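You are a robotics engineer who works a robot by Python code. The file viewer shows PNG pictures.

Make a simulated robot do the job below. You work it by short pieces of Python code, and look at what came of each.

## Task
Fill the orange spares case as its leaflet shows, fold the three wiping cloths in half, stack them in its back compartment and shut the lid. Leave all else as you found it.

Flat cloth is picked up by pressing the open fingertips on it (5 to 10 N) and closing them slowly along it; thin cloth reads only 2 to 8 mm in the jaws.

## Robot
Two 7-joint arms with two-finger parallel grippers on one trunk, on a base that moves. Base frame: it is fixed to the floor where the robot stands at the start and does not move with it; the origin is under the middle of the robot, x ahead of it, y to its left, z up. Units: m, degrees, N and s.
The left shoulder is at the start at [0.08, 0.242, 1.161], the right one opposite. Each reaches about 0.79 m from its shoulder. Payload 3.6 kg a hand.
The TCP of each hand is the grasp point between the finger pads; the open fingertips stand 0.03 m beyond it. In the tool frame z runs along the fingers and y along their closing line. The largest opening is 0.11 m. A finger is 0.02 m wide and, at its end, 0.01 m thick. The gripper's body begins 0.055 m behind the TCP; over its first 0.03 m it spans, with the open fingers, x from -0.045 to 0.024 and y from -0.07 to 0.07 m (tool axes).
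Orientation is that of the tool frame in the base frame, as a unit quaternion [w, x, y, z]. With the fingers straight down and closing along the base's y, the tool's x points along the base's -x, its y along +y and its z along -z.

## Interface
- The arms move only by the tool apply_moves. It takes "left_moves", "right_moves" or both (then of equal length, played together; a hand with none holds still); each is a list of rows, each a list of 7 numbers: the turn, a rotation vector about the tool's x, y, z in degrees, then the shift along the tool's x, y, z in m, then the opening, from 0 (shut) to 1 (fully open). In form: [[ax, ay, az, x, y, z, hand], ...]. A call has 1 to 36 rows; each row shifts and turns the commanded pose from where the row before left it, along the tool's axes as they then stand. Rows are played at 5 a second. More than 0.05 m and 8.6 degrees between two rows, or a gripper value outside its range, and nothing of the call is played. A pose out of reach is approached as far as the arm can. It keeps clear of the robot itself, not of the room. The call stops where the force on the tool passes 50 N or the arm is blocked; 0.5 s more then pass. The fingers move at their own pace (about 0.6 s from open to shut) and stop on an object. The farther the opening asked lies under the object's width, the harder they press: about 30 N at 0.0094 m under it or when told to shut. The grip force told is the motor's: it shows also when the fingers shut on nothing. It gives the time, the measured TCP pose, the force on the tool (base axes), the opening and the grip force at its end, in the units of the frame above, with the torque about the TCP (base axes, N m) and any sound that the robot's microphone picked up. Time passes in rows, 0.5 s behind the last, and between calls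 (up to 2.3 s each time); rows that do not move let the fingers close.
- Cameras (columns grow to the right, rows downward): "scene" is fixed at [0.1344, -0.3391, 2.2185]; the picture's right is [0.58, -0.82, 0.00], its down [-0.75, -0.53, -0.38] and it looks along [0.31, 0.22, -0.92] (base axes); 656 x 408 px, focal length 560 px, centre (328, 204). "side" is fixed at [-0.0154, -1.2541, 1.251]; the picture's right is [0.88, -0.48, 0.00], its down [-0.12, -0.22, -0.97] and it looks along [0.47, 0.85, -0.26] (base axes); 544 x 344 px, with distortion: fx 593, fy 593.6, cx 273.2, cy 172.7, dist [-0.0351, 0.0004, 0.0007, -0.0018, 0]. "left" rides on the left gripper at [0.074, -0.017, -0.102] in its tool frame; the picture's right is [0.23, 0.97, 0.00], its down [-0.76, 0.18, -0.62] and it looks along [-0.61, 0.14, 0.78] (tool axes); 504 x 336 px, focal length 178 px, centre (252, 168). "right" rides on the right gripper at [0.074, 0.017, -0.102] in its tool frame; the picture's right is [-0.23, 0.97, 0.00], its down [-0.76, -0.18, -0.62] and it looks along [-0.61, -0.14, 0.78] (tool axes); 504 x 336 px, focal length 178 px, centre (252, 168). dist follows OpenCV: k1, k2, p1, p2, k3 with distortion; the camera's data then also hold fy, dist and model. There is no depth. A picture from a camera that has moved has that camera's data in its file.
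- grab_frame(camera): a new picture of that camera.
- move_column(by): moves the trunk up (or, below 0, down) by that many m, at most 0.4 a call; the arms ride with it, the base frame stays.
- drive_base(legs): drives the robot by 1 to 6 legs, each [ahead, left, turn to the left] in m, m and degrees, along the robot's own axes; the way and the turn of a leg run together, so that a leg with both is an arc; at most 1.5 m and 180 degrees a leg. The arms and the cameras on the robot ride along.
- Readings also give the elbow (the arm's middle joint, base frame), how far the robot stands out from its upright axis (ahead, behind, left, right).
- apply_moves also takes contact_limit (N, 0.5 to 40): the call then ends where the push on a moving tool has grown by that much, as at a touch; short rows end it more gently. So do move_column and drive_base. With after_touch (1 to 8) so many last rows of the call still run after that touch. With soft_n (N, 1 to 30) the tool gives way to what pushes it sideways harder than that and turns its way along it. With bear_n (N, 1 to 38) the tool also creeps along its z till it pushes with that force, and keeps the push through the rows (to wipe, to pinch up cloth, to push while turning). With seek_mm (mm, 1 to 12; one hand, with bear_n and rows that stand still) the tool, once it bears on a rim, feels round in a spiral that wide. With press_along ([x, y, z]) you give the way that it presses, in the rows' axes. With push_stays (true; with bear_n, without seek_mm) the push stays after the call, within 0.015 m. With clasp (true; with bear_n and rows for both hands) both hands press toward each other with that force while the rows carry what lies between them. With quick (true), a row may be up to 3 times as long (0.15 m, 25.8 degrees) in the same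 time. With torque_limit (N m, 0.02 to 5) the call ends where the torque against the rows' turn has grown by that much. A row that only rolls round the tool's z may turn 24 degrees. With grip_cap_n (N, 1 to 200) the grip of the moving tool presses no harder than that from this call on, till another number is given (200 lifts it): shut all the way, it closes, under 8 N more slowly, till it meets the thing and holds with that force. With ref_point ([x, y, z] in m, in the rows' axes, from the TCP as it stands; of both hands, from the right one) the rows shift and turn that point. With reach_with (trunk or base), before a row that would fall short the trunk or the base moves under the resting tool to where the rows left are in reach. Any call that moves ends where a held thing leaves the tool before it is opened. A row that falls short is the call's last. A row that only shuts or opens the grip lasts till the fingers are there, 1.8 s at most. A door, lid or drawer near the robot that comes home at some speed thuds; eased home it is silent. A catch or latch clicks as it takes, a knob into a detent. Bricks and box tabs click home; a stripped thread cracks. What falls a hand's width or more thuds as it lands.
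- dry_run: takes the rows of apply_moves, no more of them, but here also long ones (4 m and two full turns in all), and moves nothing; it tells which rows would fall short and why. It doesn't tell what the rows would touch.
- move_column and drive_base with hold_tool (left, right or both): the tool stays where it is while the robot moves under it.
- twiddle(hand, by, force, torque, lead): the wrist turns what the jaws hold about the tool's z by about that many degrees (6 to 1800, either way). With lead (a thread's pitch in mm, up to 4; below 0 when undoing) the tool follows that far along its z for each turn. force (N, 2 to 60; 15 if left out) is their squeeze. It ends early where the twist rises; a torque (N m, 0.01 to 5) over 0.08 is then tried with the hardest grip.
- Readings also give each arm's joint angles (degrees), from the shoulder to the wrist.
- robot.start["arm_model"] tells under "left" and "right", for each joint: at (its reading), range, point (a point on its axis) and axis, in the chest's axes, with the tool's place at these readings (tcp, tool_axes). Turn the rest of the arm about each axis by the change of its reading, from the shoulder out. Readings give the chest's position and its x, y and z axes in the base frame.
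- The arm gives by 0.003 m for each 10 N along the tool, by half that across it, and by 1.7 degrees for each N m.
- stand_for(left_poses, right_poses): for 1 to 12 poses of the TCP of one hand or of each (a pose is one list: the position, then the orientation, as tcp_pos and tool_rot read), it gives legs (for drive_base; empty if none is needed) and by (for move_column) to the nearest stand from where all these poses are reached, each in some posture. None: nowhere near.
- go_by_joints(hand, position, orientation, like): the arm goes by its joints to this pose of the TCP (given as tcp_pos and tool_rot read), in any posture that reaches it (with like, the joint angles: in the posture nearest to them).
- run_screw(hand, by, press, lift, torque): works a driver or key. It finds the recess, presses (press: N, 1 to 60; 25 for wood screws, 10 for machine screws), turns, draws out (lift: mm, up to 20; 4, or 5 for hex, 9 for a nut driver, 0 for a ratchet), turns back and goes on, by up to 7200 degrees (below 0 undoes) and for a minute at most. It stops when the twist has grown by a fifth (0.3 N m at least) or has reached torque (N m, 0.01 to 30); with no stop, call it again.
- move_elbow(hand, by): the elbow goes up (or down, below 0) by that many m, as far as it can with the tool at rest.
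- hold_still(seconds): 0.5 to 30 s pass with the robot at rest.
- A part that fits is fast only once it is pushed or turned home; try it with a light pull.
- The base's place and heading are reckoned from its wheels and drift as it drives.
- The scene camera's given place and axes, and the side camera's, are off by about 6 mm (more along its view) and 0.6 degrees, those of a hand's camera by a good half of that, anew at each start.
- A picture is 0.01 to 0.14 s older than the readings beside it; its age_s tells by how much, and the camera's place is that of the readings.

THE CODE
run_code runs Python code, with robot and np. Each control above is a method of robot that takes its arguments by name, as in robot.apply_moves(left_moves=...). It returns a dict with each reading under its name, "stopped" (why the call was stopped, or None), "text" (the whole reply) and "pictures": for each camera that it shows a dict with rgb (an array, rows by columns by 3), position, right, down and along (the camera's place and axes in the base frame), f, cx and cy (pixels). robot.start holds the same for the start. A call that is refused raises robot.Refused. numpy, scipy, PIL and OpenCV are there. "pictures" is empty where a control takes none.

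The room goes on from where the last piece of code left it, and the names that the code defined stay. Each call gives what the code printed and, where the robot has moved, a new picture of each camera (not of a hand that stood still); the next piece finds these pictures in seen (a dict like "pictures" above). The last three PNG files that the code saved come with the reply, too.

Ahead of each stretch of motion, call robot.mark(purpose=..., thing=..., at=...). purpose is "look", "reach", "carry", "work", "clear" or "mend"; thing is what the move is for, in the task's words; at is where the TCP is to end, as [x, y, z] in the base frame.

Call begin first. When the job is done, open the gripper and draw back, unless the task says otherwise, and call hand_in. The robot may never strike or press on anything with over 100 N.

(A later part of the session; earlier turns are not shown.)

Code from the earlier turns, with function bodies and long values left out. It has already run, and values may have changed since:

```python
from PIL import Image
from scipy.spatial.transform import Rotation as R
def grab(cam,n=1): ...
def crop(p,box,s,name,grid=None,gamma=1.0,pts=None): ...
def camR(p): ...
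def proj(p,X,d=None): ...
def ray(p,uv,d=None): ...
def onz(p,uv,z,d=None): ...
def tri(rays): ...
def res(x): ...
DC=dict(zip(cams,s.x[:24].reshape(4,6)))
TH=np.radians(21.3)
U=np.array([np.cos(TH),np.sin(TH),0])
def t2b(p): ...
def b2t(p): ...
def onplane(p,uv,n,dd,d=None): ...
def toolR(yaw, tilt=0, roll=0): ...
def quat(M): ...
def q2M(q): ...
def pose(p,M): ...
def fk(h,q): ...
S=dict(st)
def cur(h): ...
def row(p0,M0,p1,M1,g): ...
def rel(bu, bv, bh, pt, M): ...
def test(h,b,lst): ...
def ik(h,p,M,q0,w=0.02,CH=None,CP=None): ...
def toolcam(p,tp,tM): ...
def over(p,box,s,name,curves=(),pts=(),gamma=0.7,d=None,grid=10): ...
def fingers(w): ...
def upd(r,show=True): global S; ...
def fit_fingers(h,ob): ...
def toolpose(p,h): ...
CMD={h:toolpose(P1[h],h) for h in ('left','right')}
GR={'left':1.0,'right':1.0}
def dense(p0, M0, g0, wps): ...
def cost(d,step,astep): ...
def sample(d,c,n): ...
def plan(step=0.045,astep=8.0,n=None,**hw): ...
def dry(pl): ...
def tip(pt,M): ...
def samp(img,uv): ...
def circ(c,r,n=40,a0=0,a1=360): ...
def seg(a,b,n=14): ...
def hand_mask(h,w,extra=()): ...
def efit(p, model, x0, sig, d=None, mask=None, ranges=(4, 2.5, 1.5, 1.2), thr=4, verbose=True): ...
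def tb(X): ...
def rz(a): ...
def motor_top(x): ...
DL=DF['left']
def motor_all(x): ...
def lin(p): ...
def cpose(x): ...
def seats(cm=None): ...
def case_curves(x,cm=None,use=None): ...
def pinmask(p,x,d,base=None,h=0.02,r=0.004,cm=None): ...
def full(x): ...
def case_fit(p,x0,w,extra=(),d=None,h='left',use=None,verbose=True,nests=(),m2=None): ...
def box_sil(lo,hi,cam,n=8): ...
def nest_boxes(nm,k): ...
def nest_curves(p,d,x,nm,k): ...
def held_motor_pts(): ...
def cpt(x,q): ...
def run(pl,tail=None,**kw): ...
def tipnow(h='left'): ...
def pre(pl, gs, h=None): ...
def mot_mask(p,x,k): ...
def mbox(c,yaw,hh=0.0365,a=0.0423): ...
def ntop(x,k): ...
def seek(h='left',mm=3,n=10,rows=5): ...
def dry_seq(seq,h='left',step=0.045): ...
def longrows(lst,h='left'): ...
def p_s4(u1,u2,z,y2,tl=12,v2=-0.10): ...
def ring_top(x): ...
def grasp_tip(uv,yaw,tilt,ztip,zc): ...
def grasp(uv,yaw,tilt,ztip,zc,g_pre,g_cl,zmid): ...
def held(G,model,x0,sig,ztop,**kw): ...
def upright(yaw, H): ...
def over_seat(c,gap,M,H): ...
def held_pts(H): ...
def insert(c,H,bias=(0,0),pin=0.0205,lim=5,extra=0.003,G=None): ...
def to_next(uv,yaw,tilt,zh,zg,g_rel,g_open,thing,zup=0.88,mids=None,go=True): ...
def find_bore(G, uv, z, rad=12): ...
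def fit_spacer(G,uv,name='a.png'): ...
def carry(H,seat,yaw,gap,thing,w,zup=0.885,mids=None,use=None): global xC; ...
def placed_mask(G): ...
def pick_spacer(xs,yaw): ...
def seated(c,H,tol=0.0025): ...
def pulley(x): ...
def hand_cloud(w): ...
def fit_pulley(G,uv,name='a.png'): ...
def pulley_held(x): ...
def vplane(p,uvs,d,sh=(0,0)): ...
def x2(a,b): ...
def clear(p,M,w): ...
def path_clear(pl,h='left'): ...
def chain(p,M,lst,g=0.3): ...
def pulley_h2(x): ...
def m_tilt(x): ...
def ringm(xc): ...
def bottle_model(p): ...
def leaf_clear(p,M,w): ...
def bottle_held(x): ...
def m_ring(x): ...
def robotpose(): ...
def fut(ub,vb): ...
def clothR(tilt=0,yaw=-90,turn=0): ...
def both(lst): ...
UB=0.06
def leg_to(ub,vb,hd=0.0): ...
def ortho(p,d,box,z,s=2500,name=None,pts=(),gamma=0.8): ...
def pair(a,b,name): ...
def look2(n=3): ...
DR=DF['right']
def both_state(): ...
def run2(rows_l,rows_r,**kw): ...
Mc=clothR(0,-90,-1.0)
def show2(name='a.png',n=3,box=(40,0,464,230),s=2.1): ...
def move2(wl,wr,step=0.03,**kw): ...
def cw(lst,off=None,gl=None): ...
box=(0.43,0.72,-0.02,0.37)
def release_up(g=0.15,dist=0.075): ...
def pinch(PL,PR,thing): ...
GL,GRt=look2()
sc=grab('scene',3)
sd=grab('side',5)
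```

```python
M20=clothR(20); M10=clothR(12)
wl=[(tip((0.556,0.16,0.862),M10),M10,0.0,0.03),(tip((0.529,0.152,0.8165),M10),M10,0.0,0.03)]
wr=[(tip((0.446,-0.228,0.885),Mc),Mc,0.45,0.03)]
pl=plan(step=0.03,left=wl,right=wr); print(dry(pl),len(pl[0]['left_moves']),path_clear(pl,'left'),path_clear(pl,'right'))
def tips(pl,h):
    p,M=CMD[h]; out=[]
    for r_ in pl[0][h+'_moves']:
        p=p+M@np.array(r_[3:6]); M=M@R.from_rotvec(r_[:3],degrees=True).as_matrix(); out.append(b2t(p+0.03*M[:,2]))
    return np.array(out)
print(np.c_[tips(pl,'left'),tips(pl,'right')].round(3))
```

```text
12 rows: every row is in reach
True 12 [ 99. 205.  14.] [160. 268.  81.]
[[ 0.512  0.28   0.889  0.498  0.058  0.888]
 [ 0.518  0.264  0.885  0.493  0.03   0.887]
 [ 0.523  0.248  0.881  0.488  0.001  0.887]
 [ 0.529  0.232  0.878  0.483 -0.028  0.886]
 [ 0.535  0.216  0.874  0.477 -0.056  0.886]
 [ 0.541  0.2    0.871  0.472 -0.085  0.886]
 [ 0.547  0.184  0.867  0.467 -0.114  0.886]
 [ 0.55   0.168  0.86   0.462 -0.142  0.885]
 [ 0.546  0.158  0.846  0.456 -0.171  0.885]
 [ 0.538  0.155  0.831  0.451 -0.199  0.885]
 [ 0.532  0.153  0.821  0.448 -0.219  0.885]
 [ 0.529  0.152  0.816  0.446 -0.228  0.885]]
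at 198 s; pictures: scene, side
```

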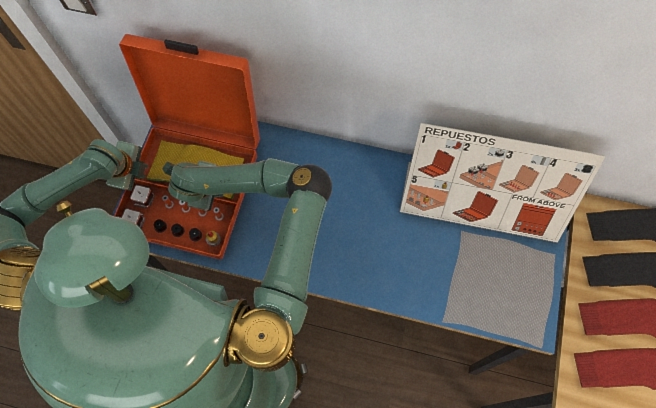

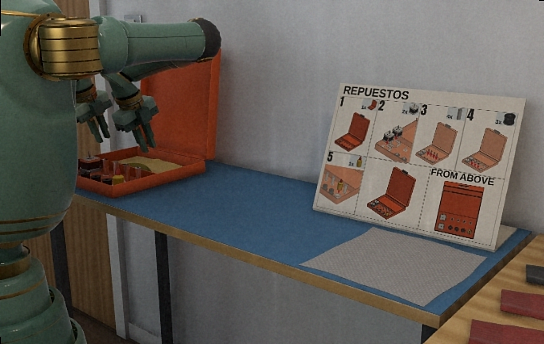

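```python
robot.mark(purpose='work',thing='smooth the fold of the yellow cloth',at=list(wl[-1][0]))
r=run2(pl[0]['left_moves'],pl[0]['right_moves'])
GL,GRt=look2()
Image.fromarray(GL['rgb']).resize((1008,672),Image.LANCZOS).save('hl.png')
sd=grab('side',5); crop(sd,(90,125,210,195),10,'c.png',grid=10,gamma=0.7)
sc=grab('scene',3); crop(sc,(135,115,265,215),9,'c2.png',gamma=0.8)
```

```text
stopped None ['clock: 200.8']
left tip [0.5286 0.1516 0.8175] F [ 0.2021  0.2432 -0.1   ] w 0.0 gf 23.4
right tip [ 0.4466 -0.2279  0.8851] F [ 0.3316  0.3    -0.1   ] w 0.0497 gf 0.1
at 201 s; pictures: scene, right, left, side, hl.png, c.png, c2.png
```

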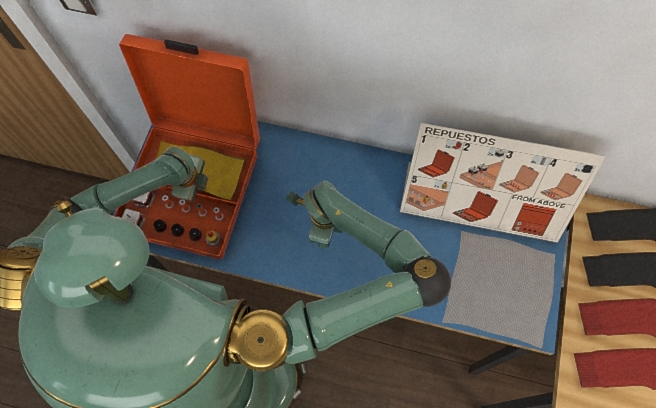

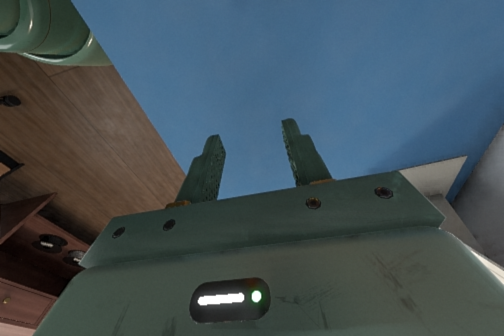

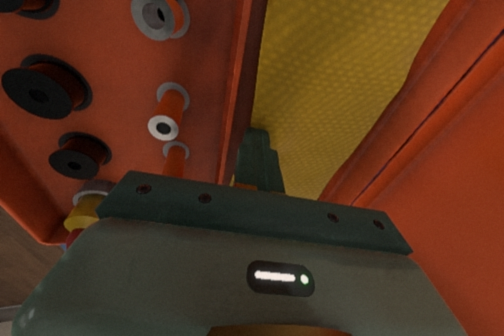

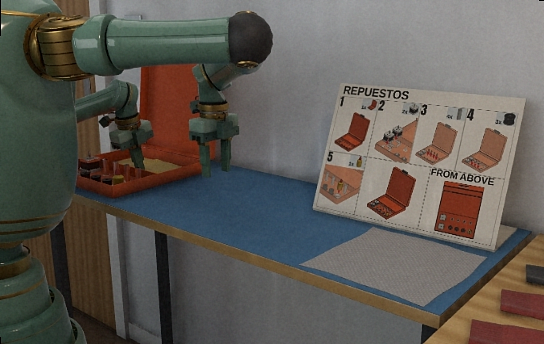

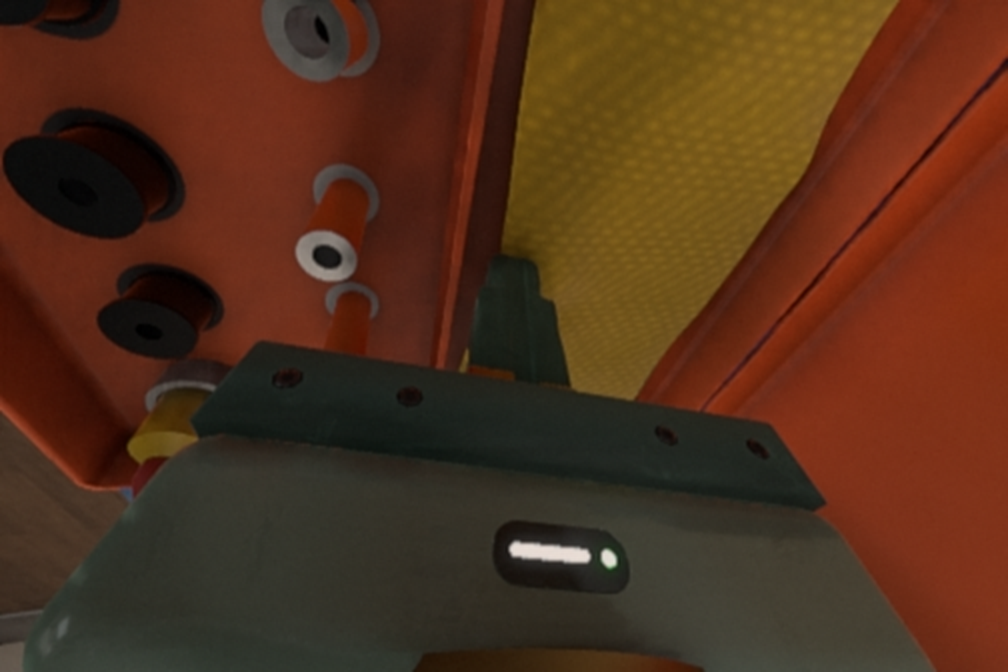

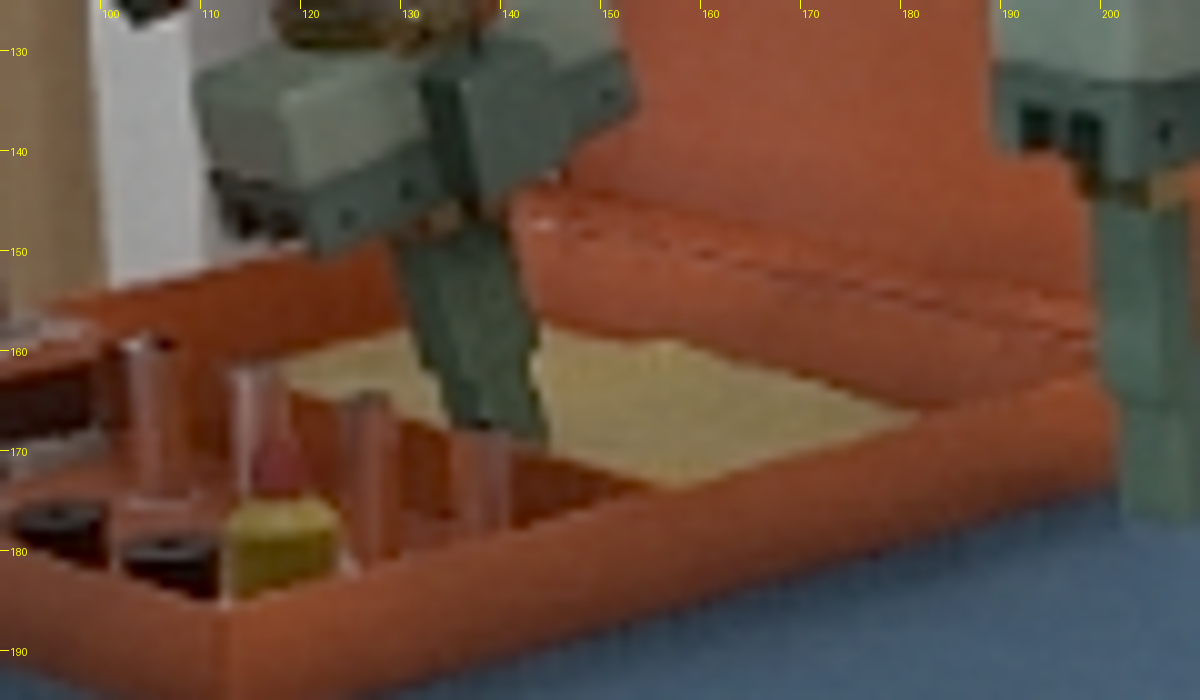

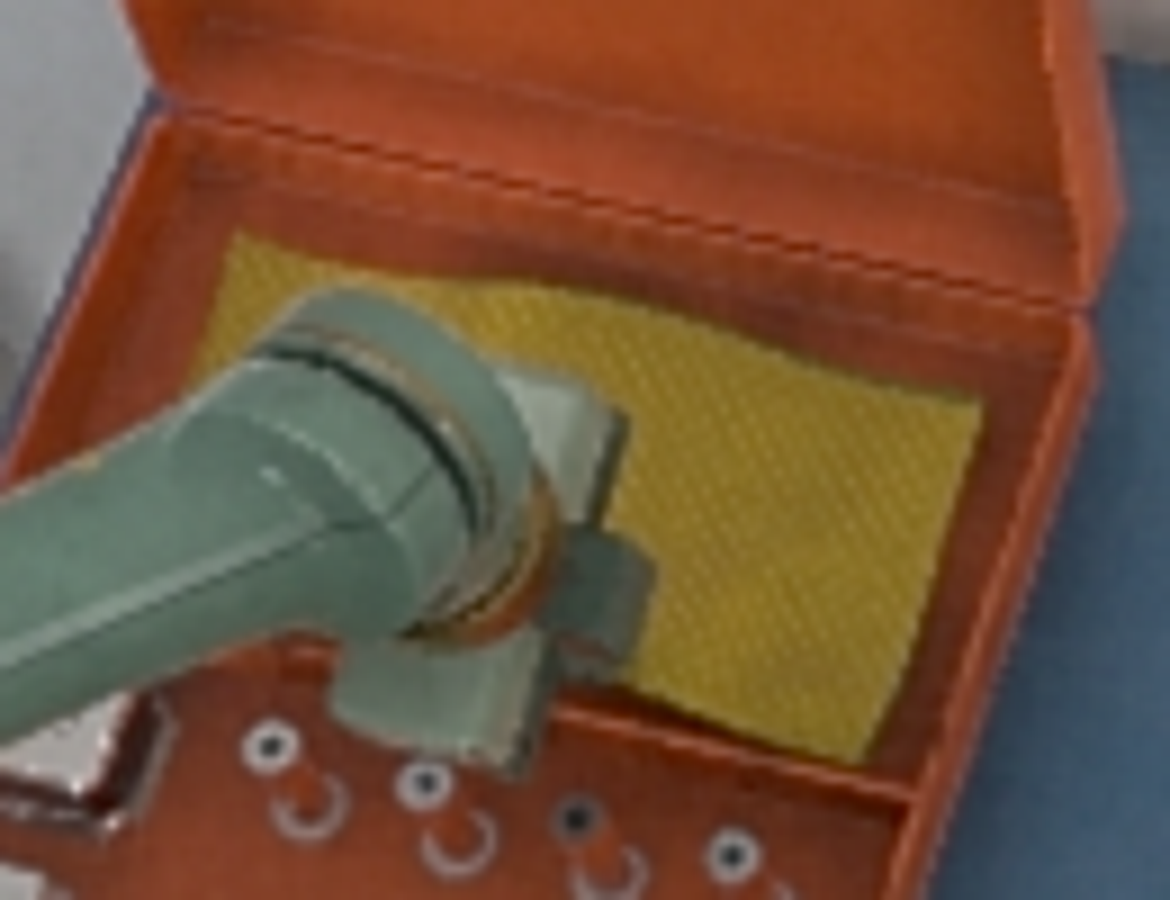

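```python
wl=[(tip((0.522,0.14,0.888),M10),M10,0.1,0.04),(tip((0.457,-0.014,0.885),Mc),Mc,0.45,0.03)]
pl=plan(step=0.035,left=wl); print(tips(pl,'left').round(3))
robot.mark(purpose='reach',thing='grey cloth',at=list(tip((0.457,-0.585,0.885),Mc)))
if dry(pl):
    r=run(pl)
    print(b2t(np.array(S['right_elbow'])).round(3),b2t(np.array(S['left_elbow'])).round(3),S['stands out'])
    sd=grab('side',5); crop(sd,(90,125,210,195),10,'c.png',grid=10,gamma=0.7)
    sc=grab('scene',3); crop(sc,(115,115,265,265),7,'c2.png',gamma=0.8)
    print(leg_to(UB,-0.525))
```

```text
[[ 0.527  0.149  0.834]
 [ 0.523  0.141  0.867]
 [ 0.512  0.116  0.886]
 [ 0.498  0.083  0.887]
 [ 0.485  0.051  0.886]
 [ 0.471  0.018  0.886]
 [ 0.461 -0.004  0.885]
 [ 0.457 -0.014  0.885]]
8 rows: every row is in reach
stopped: None | left t=[ 0.4558 -0.0142  0.9159] F=[0.0, 0.0, -0.1] w=0.0504 gf=0.0 | right t=[ 0.4468 -0.2288  0.9144] F=[0.7, 0.0, -0.6] w=0.0497 gf=0.0
left reached minus aimed [-1.2359 -0.2288  0.9   ] [-0.1024 -0.3475 -0.1902]
["left joints allow a turn about the tool's z of: [230.0, -140.0]"]
[ 0.305 -0.463  1.197] [0.396 0.258 1.026] [0.46, 0.31, 0.3, 0.57]
[-0.0003891353033959259, -0.56250031952023, -0.5999999999999979]
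at 203 s; pictures: scene, left, side, c.png, c2.png
```

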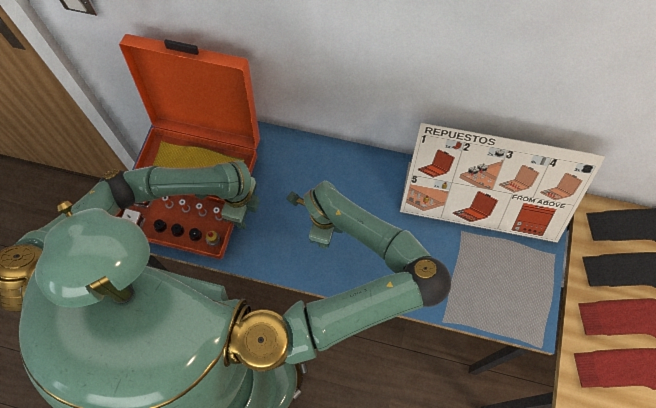

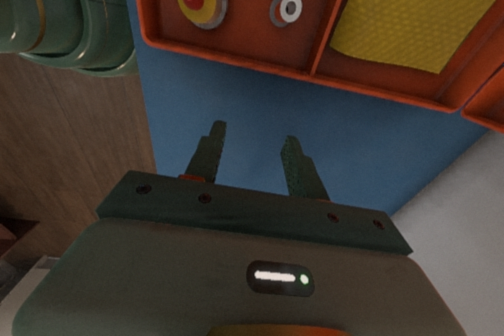

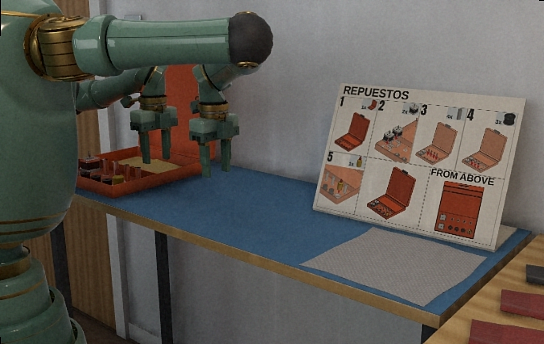

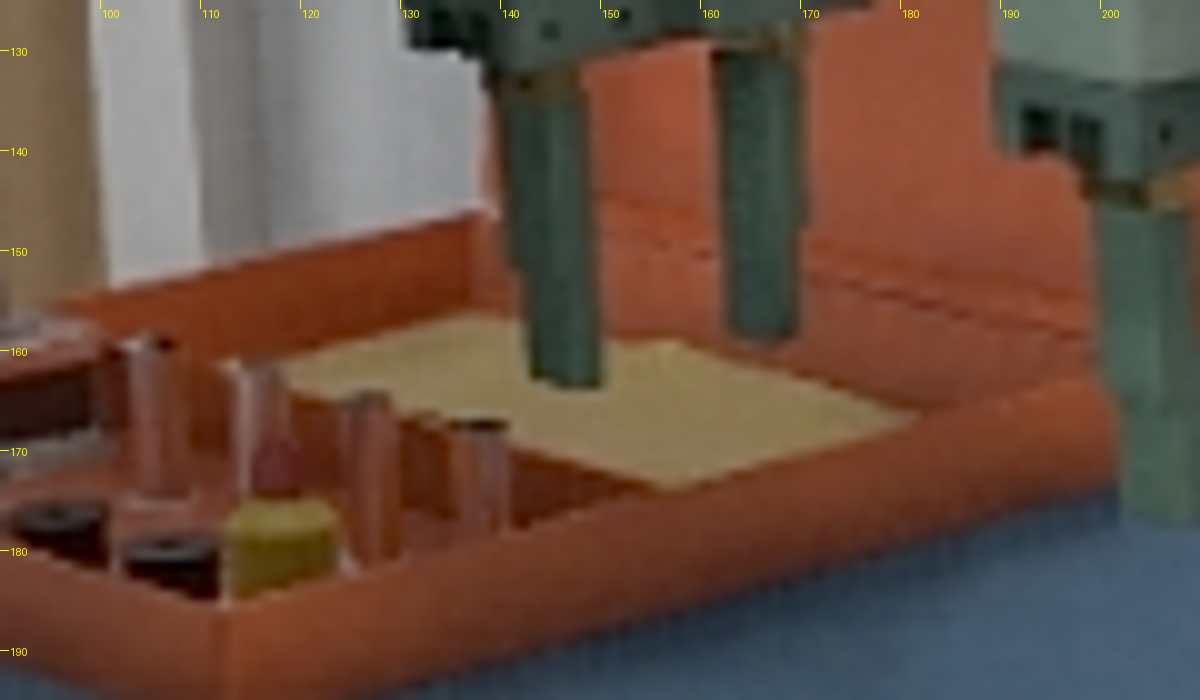

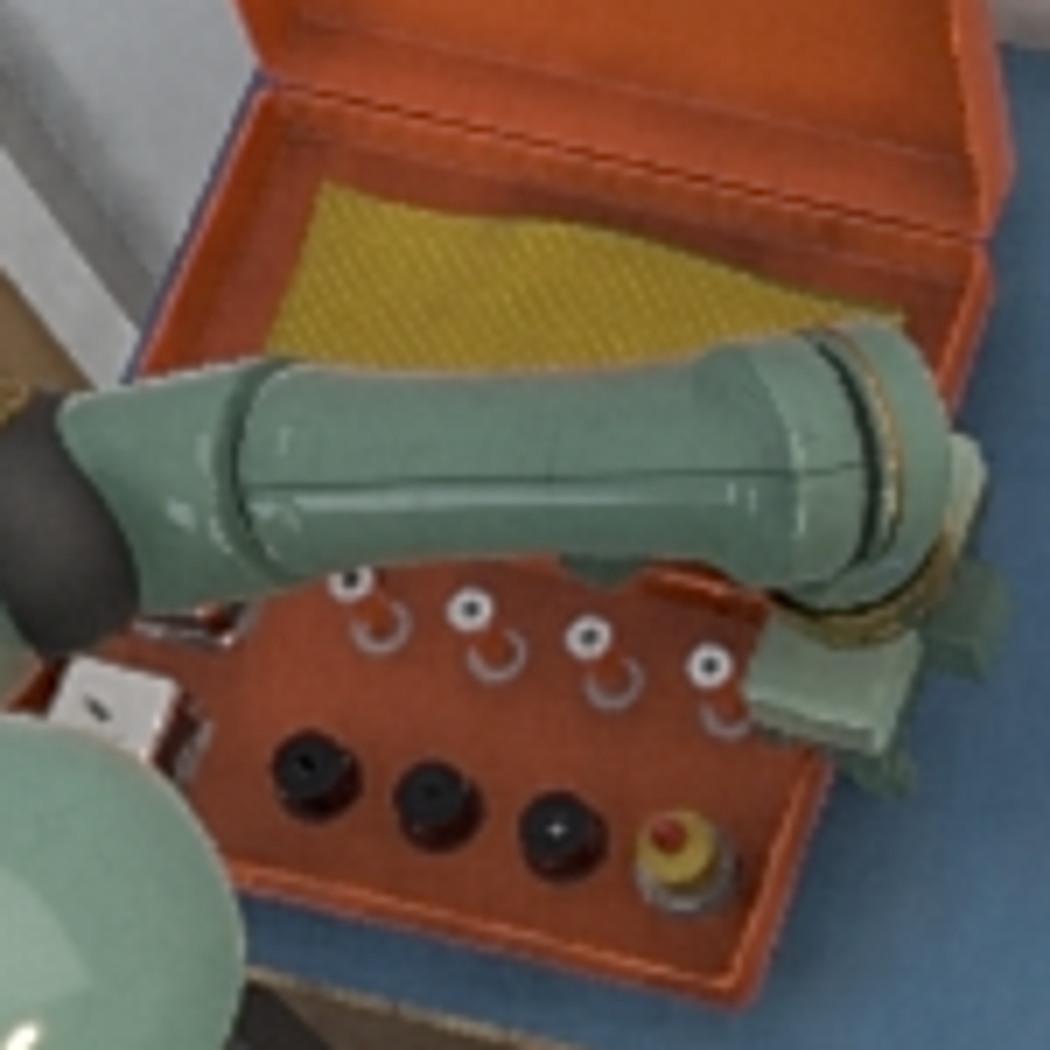

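```python
r=upd(robot.drive_base(legs=[leg_to(UB,-0.52)]),show=False); print(r['stopped'])
x,y,h0=S['robot x, y, heading']; print(b2t(np.array([x,y,0])).round(4),h0-np.degrees(TH))
GL,GRt=look2(); both_state()
bx=(0.30,0.62,-0.86,-0.52)
pair(ortho(GL,DL,bx,0.803,2400),ortho(GRt,DR,bx,0.7995,2400),'o.png')
```

```text
None
[ 0.061 -0.527  0.   ] 0.09999999999999787
left tip [ 0.4572 -0.5775  0.8854] F [ 0.   0.  -0.2] w 0.0504 gf 0.0
right tip [ 0.4471 -0.7916  0.8849] F [ 0.3885  0.1705 -0.2   ] w 0.0497 gf 0.1
at 207 s; pictures: scene, right, left, side, o.png
```

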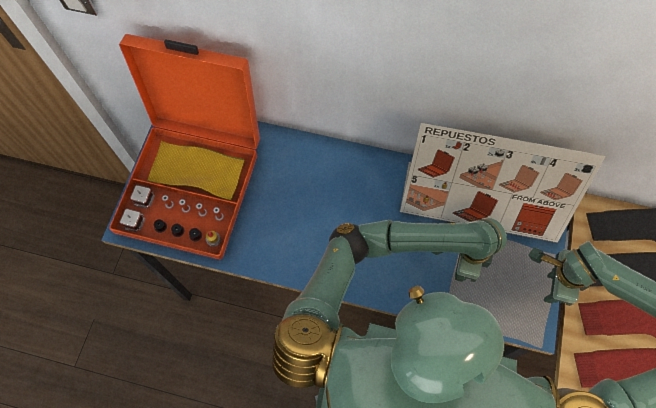

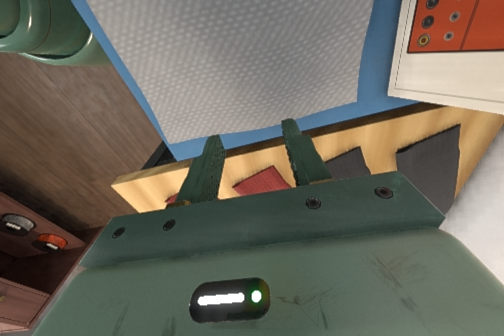

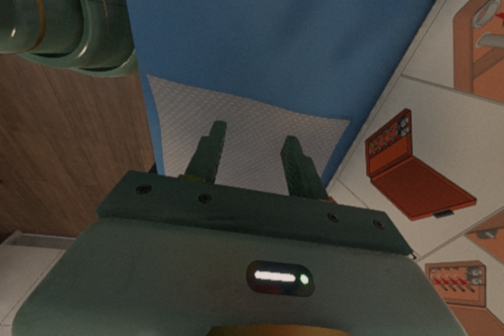

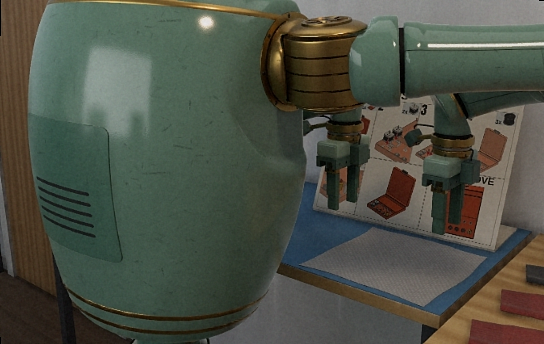

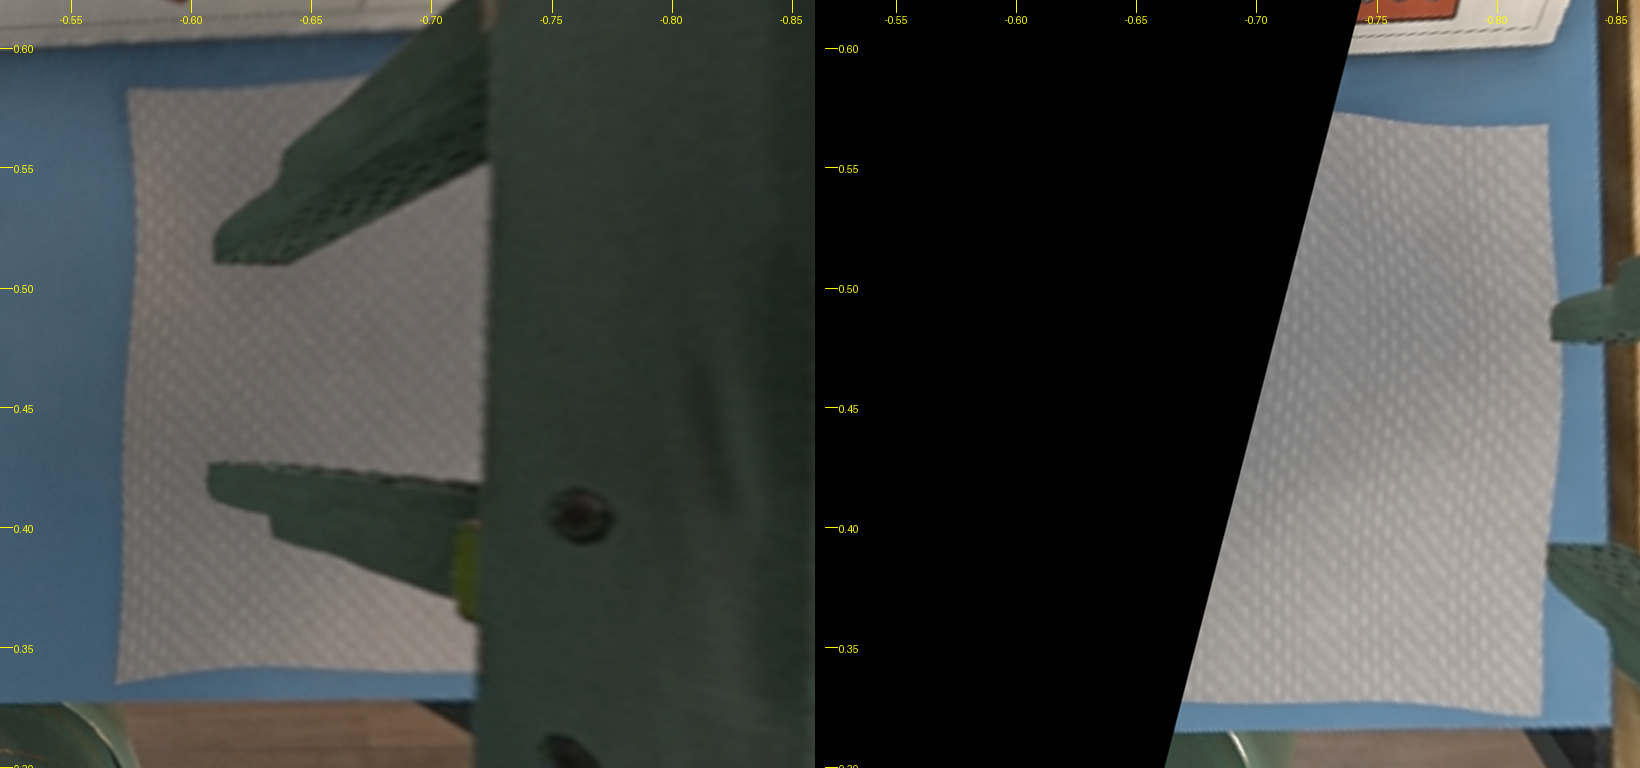

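```python
PL=(0.460,-0.590); PR=(0.445,-0.805)
robot.mark(purpose='reach',thing='grey cloth',at=list(tip([*PL,0.8075],Mc)))
r=pinch(PL,PR,'grey cloth')
```

```text
9 rows: every row is in reach
stopped None ['clock: 209.1']
left tip [ 0.4595 -0.5904  0.808 ] F [ 0.109   0.2795 -0.1   ] w 0.0504 gf 0.0
right tip [ 0.4451 -0.8056  0.8031] F [ 0.5748  0.0979 -0.1   ] w 0.0497 gf 0.0
stopped None ['clock: 210.3']
left tip [ 0.459  -0.5906  0.8023] F [-0.3522 -0.0774  8.3   ] w 0.0484 gf 3.4
right tip [ 0.4454 -0.8059  0.7985] F [ 2.3023 -2.0783  8.1   ] w 0.0493 gf 0.0
stopped None ['clock: 219.3']
left tip [ 0.4588 -0.5907  0.8023] F [-0.218 -0.559  8.5  ] w 0.0052 gf 3.1
right tip [ 0.4464 -0.8048  0.7984] F [3.1536 0.3804 6.4   ] w 0.0023 gf 29.4
at 219 s; pictures: scene, right, left, side
```

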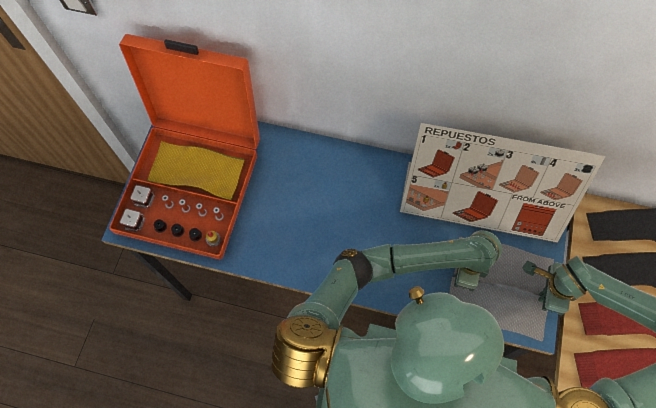

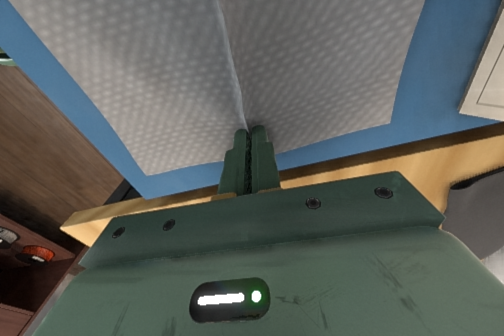

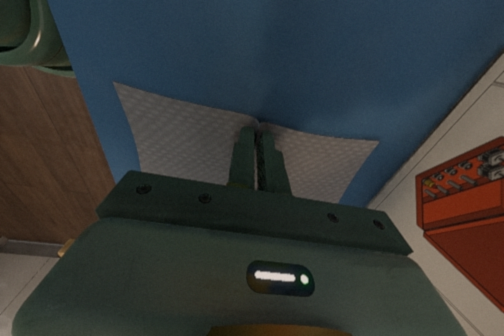

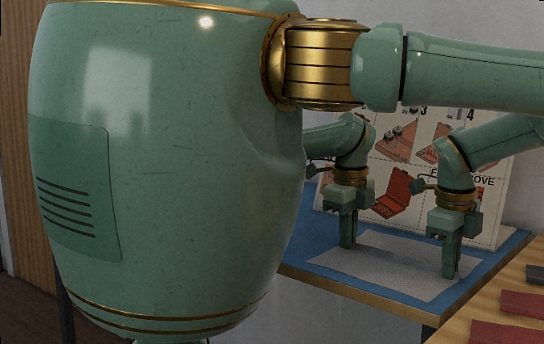

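```python
g=robot.grab_frame(camera='left'); print(g['text'][:900])
GL,GRt=look2()
pair(ortho(GL,DL,bx,0.803,2400),ortho(GRt,DR,bx,0.7995,2400),'o.png')
```

```text
taken
at 219 s; pictures: o.png
```

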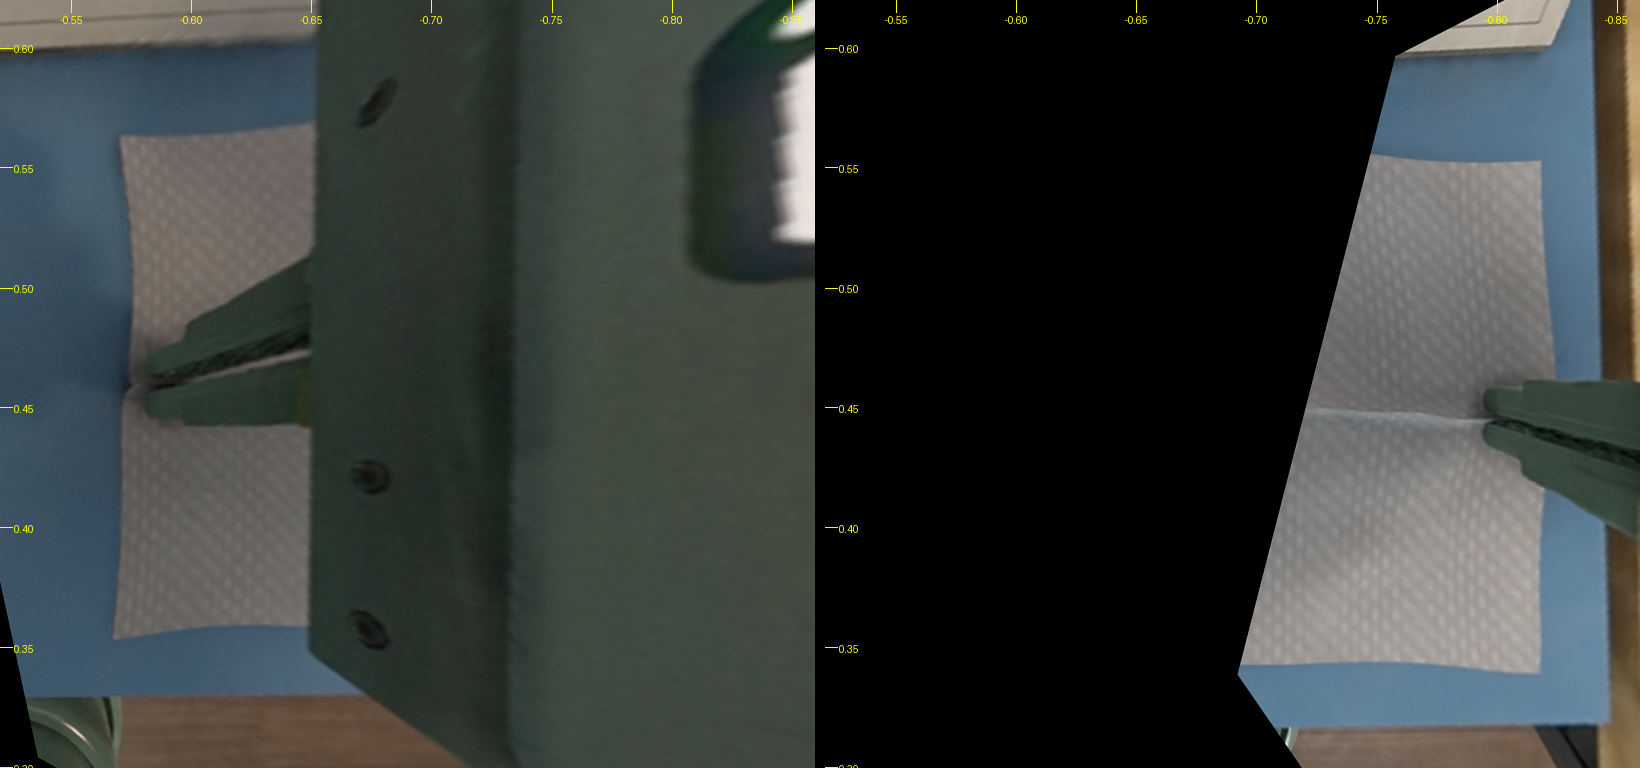

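```python
r=run2([[0]*7]*2,[[0]*7]*2,bear_n=6)
print(r['text'])
```

```text
stopped None ['clock: 219.9']
left tip [ 0.4589 -0.5906  0.8023] F [ 0.1547 -0.7043  6.1   ] w 0.0052 gf 2.9
right tip [ 0.4463 -0.8048  0.7985] F [2.8899 0.8052 4.7   ] w 0.0023 gf 30.3
clock: 219.9
left_tcp_pos: [0.6421, -0.3837, 0.8323]
left_tool_rot: [-0.001, 0.57, 0.822, 0.002]
left_force: [0.4, -0.6, 6.1]
left_mean force: [0.46, -0.63, 6.85]
left_wrist_torque: [-0.05, 0.0, 0.02]
left_grip_width: 0.0052
left_grasp_force: 2.9
left_joint angles: [53.7, -3.1, -68.7, 85.4, 89.2, -130.7, 29.8]
left_elbow: [0.451, -0.172, 0.9759]
right_tcp_pos: [0.708, -0.5879, 0.8285]
right_tool_rot: [0.001, 0.572, 0.82, 0.004]
right_force: [2.4, 1.8, 4.7]
right_mean force: [2.62, 1.44, 5.96]
right_wrist_torque: [0.01, -0.01, -0.01]
right_grip_width: 0.0023
right_grasp_force: 30.3
right_joint angles: [93.8, 59.8, -118.6, 118.5, -130.1, 73.8, -45.1]
right_elbow: [0.66, -0.8378, 1.1579]
left joints allow a turn about the tool's z of: [200.0, -140.0]
right joints allow a turn about the tool's z of: [250.0, -140.0]
trunk travel left (down, up): [-0.302, 0.461]
robot x, y, heading: [0.2482, -0.4685, 21.4]
stands out: [0.46, 0.31, 0.3, 0.57]
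chest position: [0.2934, -0.4471, 1.1889]
chest axes: [[0.9202, 0.3634, -0.1456], [-0.3673, 0.9301, 0.0], [0.1354, 0.0535, 0.9893]]
at 220 s; pictures: scene, side
```

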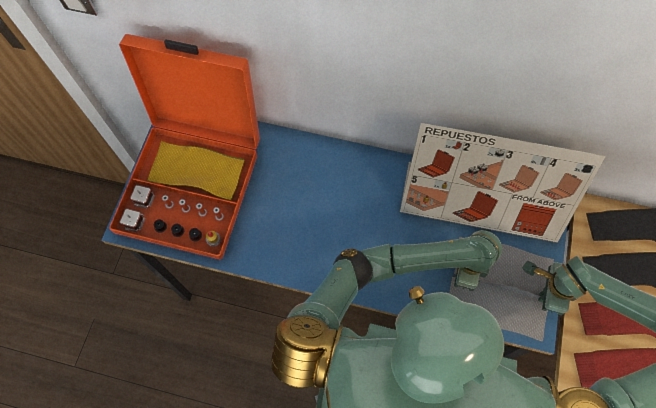

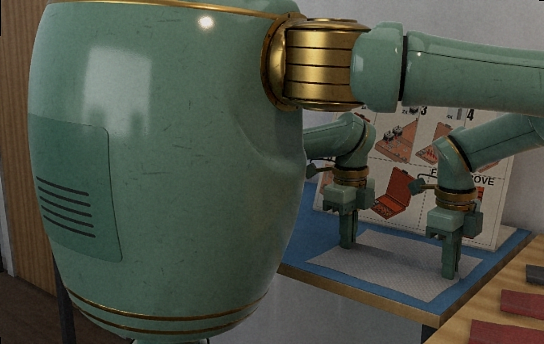

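```python
r=upd(robot.apply_moves(left_moves=[[0]*7]*3,grip_cap_n=200),show=False)
print(r['stopped'],S['left_grip_width'],S['left_grasp_force'],S['left_force'],S['right_grip_width'],S['right_grasp_force'],S['right_force'])
```

```text
None 0.0052 2.8 [0.6, -0.7, 6.0] 0.0023 30.1 [2.6, 1.5, 4.9]
at 221 s; pictures: scene, side
```

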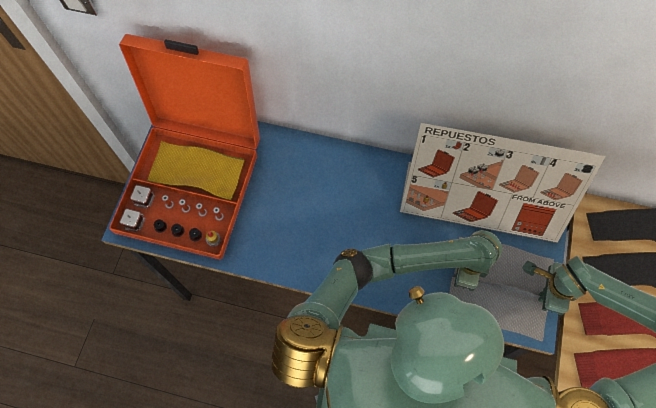

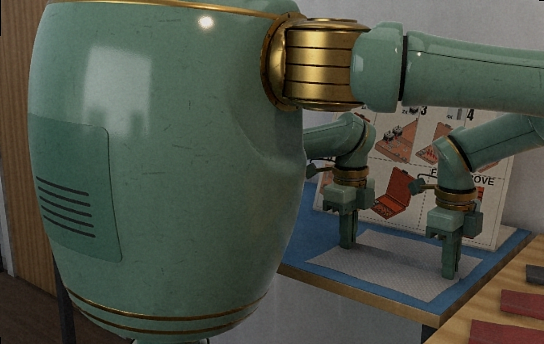

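```python
robot.mark(purpose='mend',thing='left pinch on the grey cloth',at=list(CMD['left'][0]))
r=upd(robot.apply_moves(left_moves=[[0]*6+[0.09],[0]*7,[0]*7]),show=False)
print(r['stopped'],S['left_grip_width'],S['left_grasp_force'],S['left_force'],S['right_grip_width'],S['right_grasp_force'],S['right_force'])
GL,GRt=look2()
pair(ortho(GL,DL,bx,0.803,2400),ortho(GRt,DR,bx,0.7995,2400),'o.png')
```

```text
None 0.0029 8.1 [-0.3, 0.0, 0.9] 0.0023 29.7 [2.1, 1.4, 5.5]
at 232 s; pictures: scene, side, o.png
```

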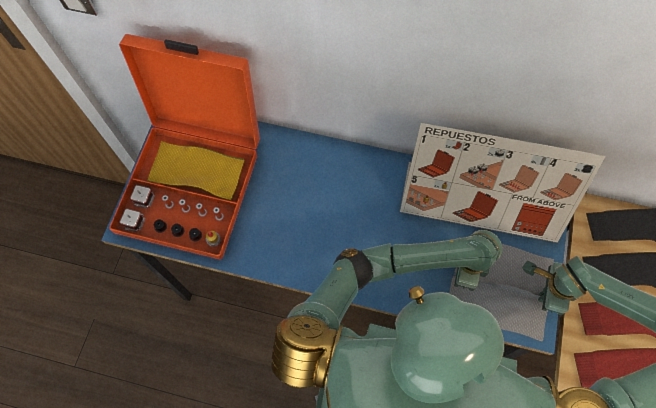

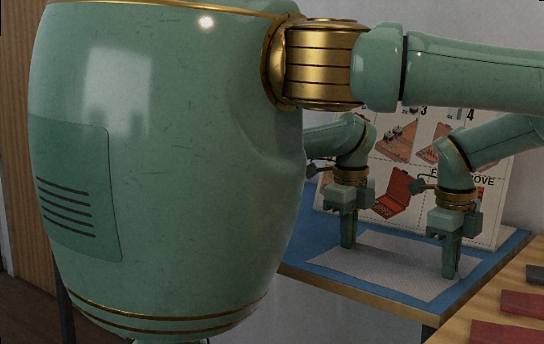

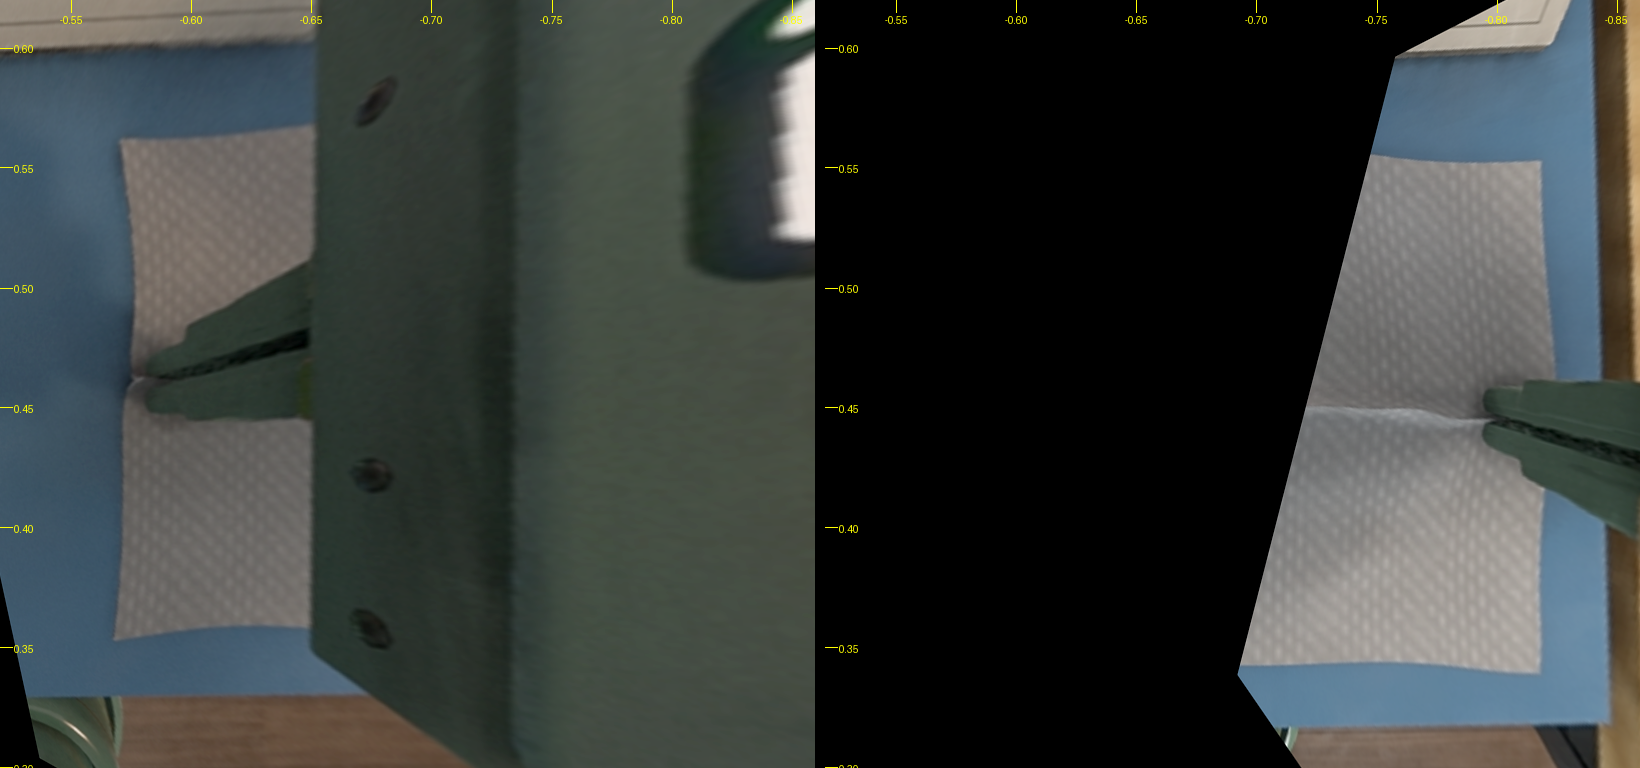

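```python
print(r['text'][:600])
GR['left']=GR['right']=0.0
wl=[(tip((0.4595,-0.5905,0.958),Mc),Mc,0.0)]; wr=[(tip((0.4475,-0.8040,0.9545),Mc),Mc,0.0)]
robot.mark(purpose='work',thing='lift the grey cloth so it folds in half',at=list(wl[-1][0]))
r=move2(wl,wr,step=0.02)
sd=grab('side',3); crop(sd,(290,90,544,320),4.5,'c.png',gamma=0.8)
```

```text
clock: 231.8
left_tcp_pos: [0.643, -0.3835, 0.8328]
left_tool_rot: [-0.002, 0.569, 0.822, 0.0]
left_force: [-0.3, 0.0, 0.9]
left_mean force: [-0.23, 0.08, 1.03]
left_wrist_torque: [-0.01, 0.03, 0.01]
left_grip_width: 0.0029
left_grasp_force: 8.1
left_joint angles: [53.8, -3.2, -68.6, 85.1, 89.4, -130.7, 29.8]
left_elbow: [0.4511, -0.1729, 0.9769]
right_tcp_pos: [0.708, -0.5878, 0.8285]
right_tool_rot: [0.001, 0.572, 0.82, 0.004]
right_force: [2.1, 1.4, 5.5]
right_mean force: [2.37, 1.35, 5.43]
right_wrist_torque: [0.04, -0.02, -0.01]
right_grip_width: 0.0023
right_grasp_force: 29.7
right_joint
10 rows: every row is in reach
stopped None ['clock: 234.2']
left tip [ 0.4589 -0.5897  0.9564] F [-0.1154 -1.6723 -0.3   ] w 0.0029 gf 6.7
right tip [ 0.4471 -0.8049  0.9517] F [ 0.4517  1.4339 -0.5   ] w 0.0023 gf 29.9
at 235 s; pictures: scene, right, left, side, c.png
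```

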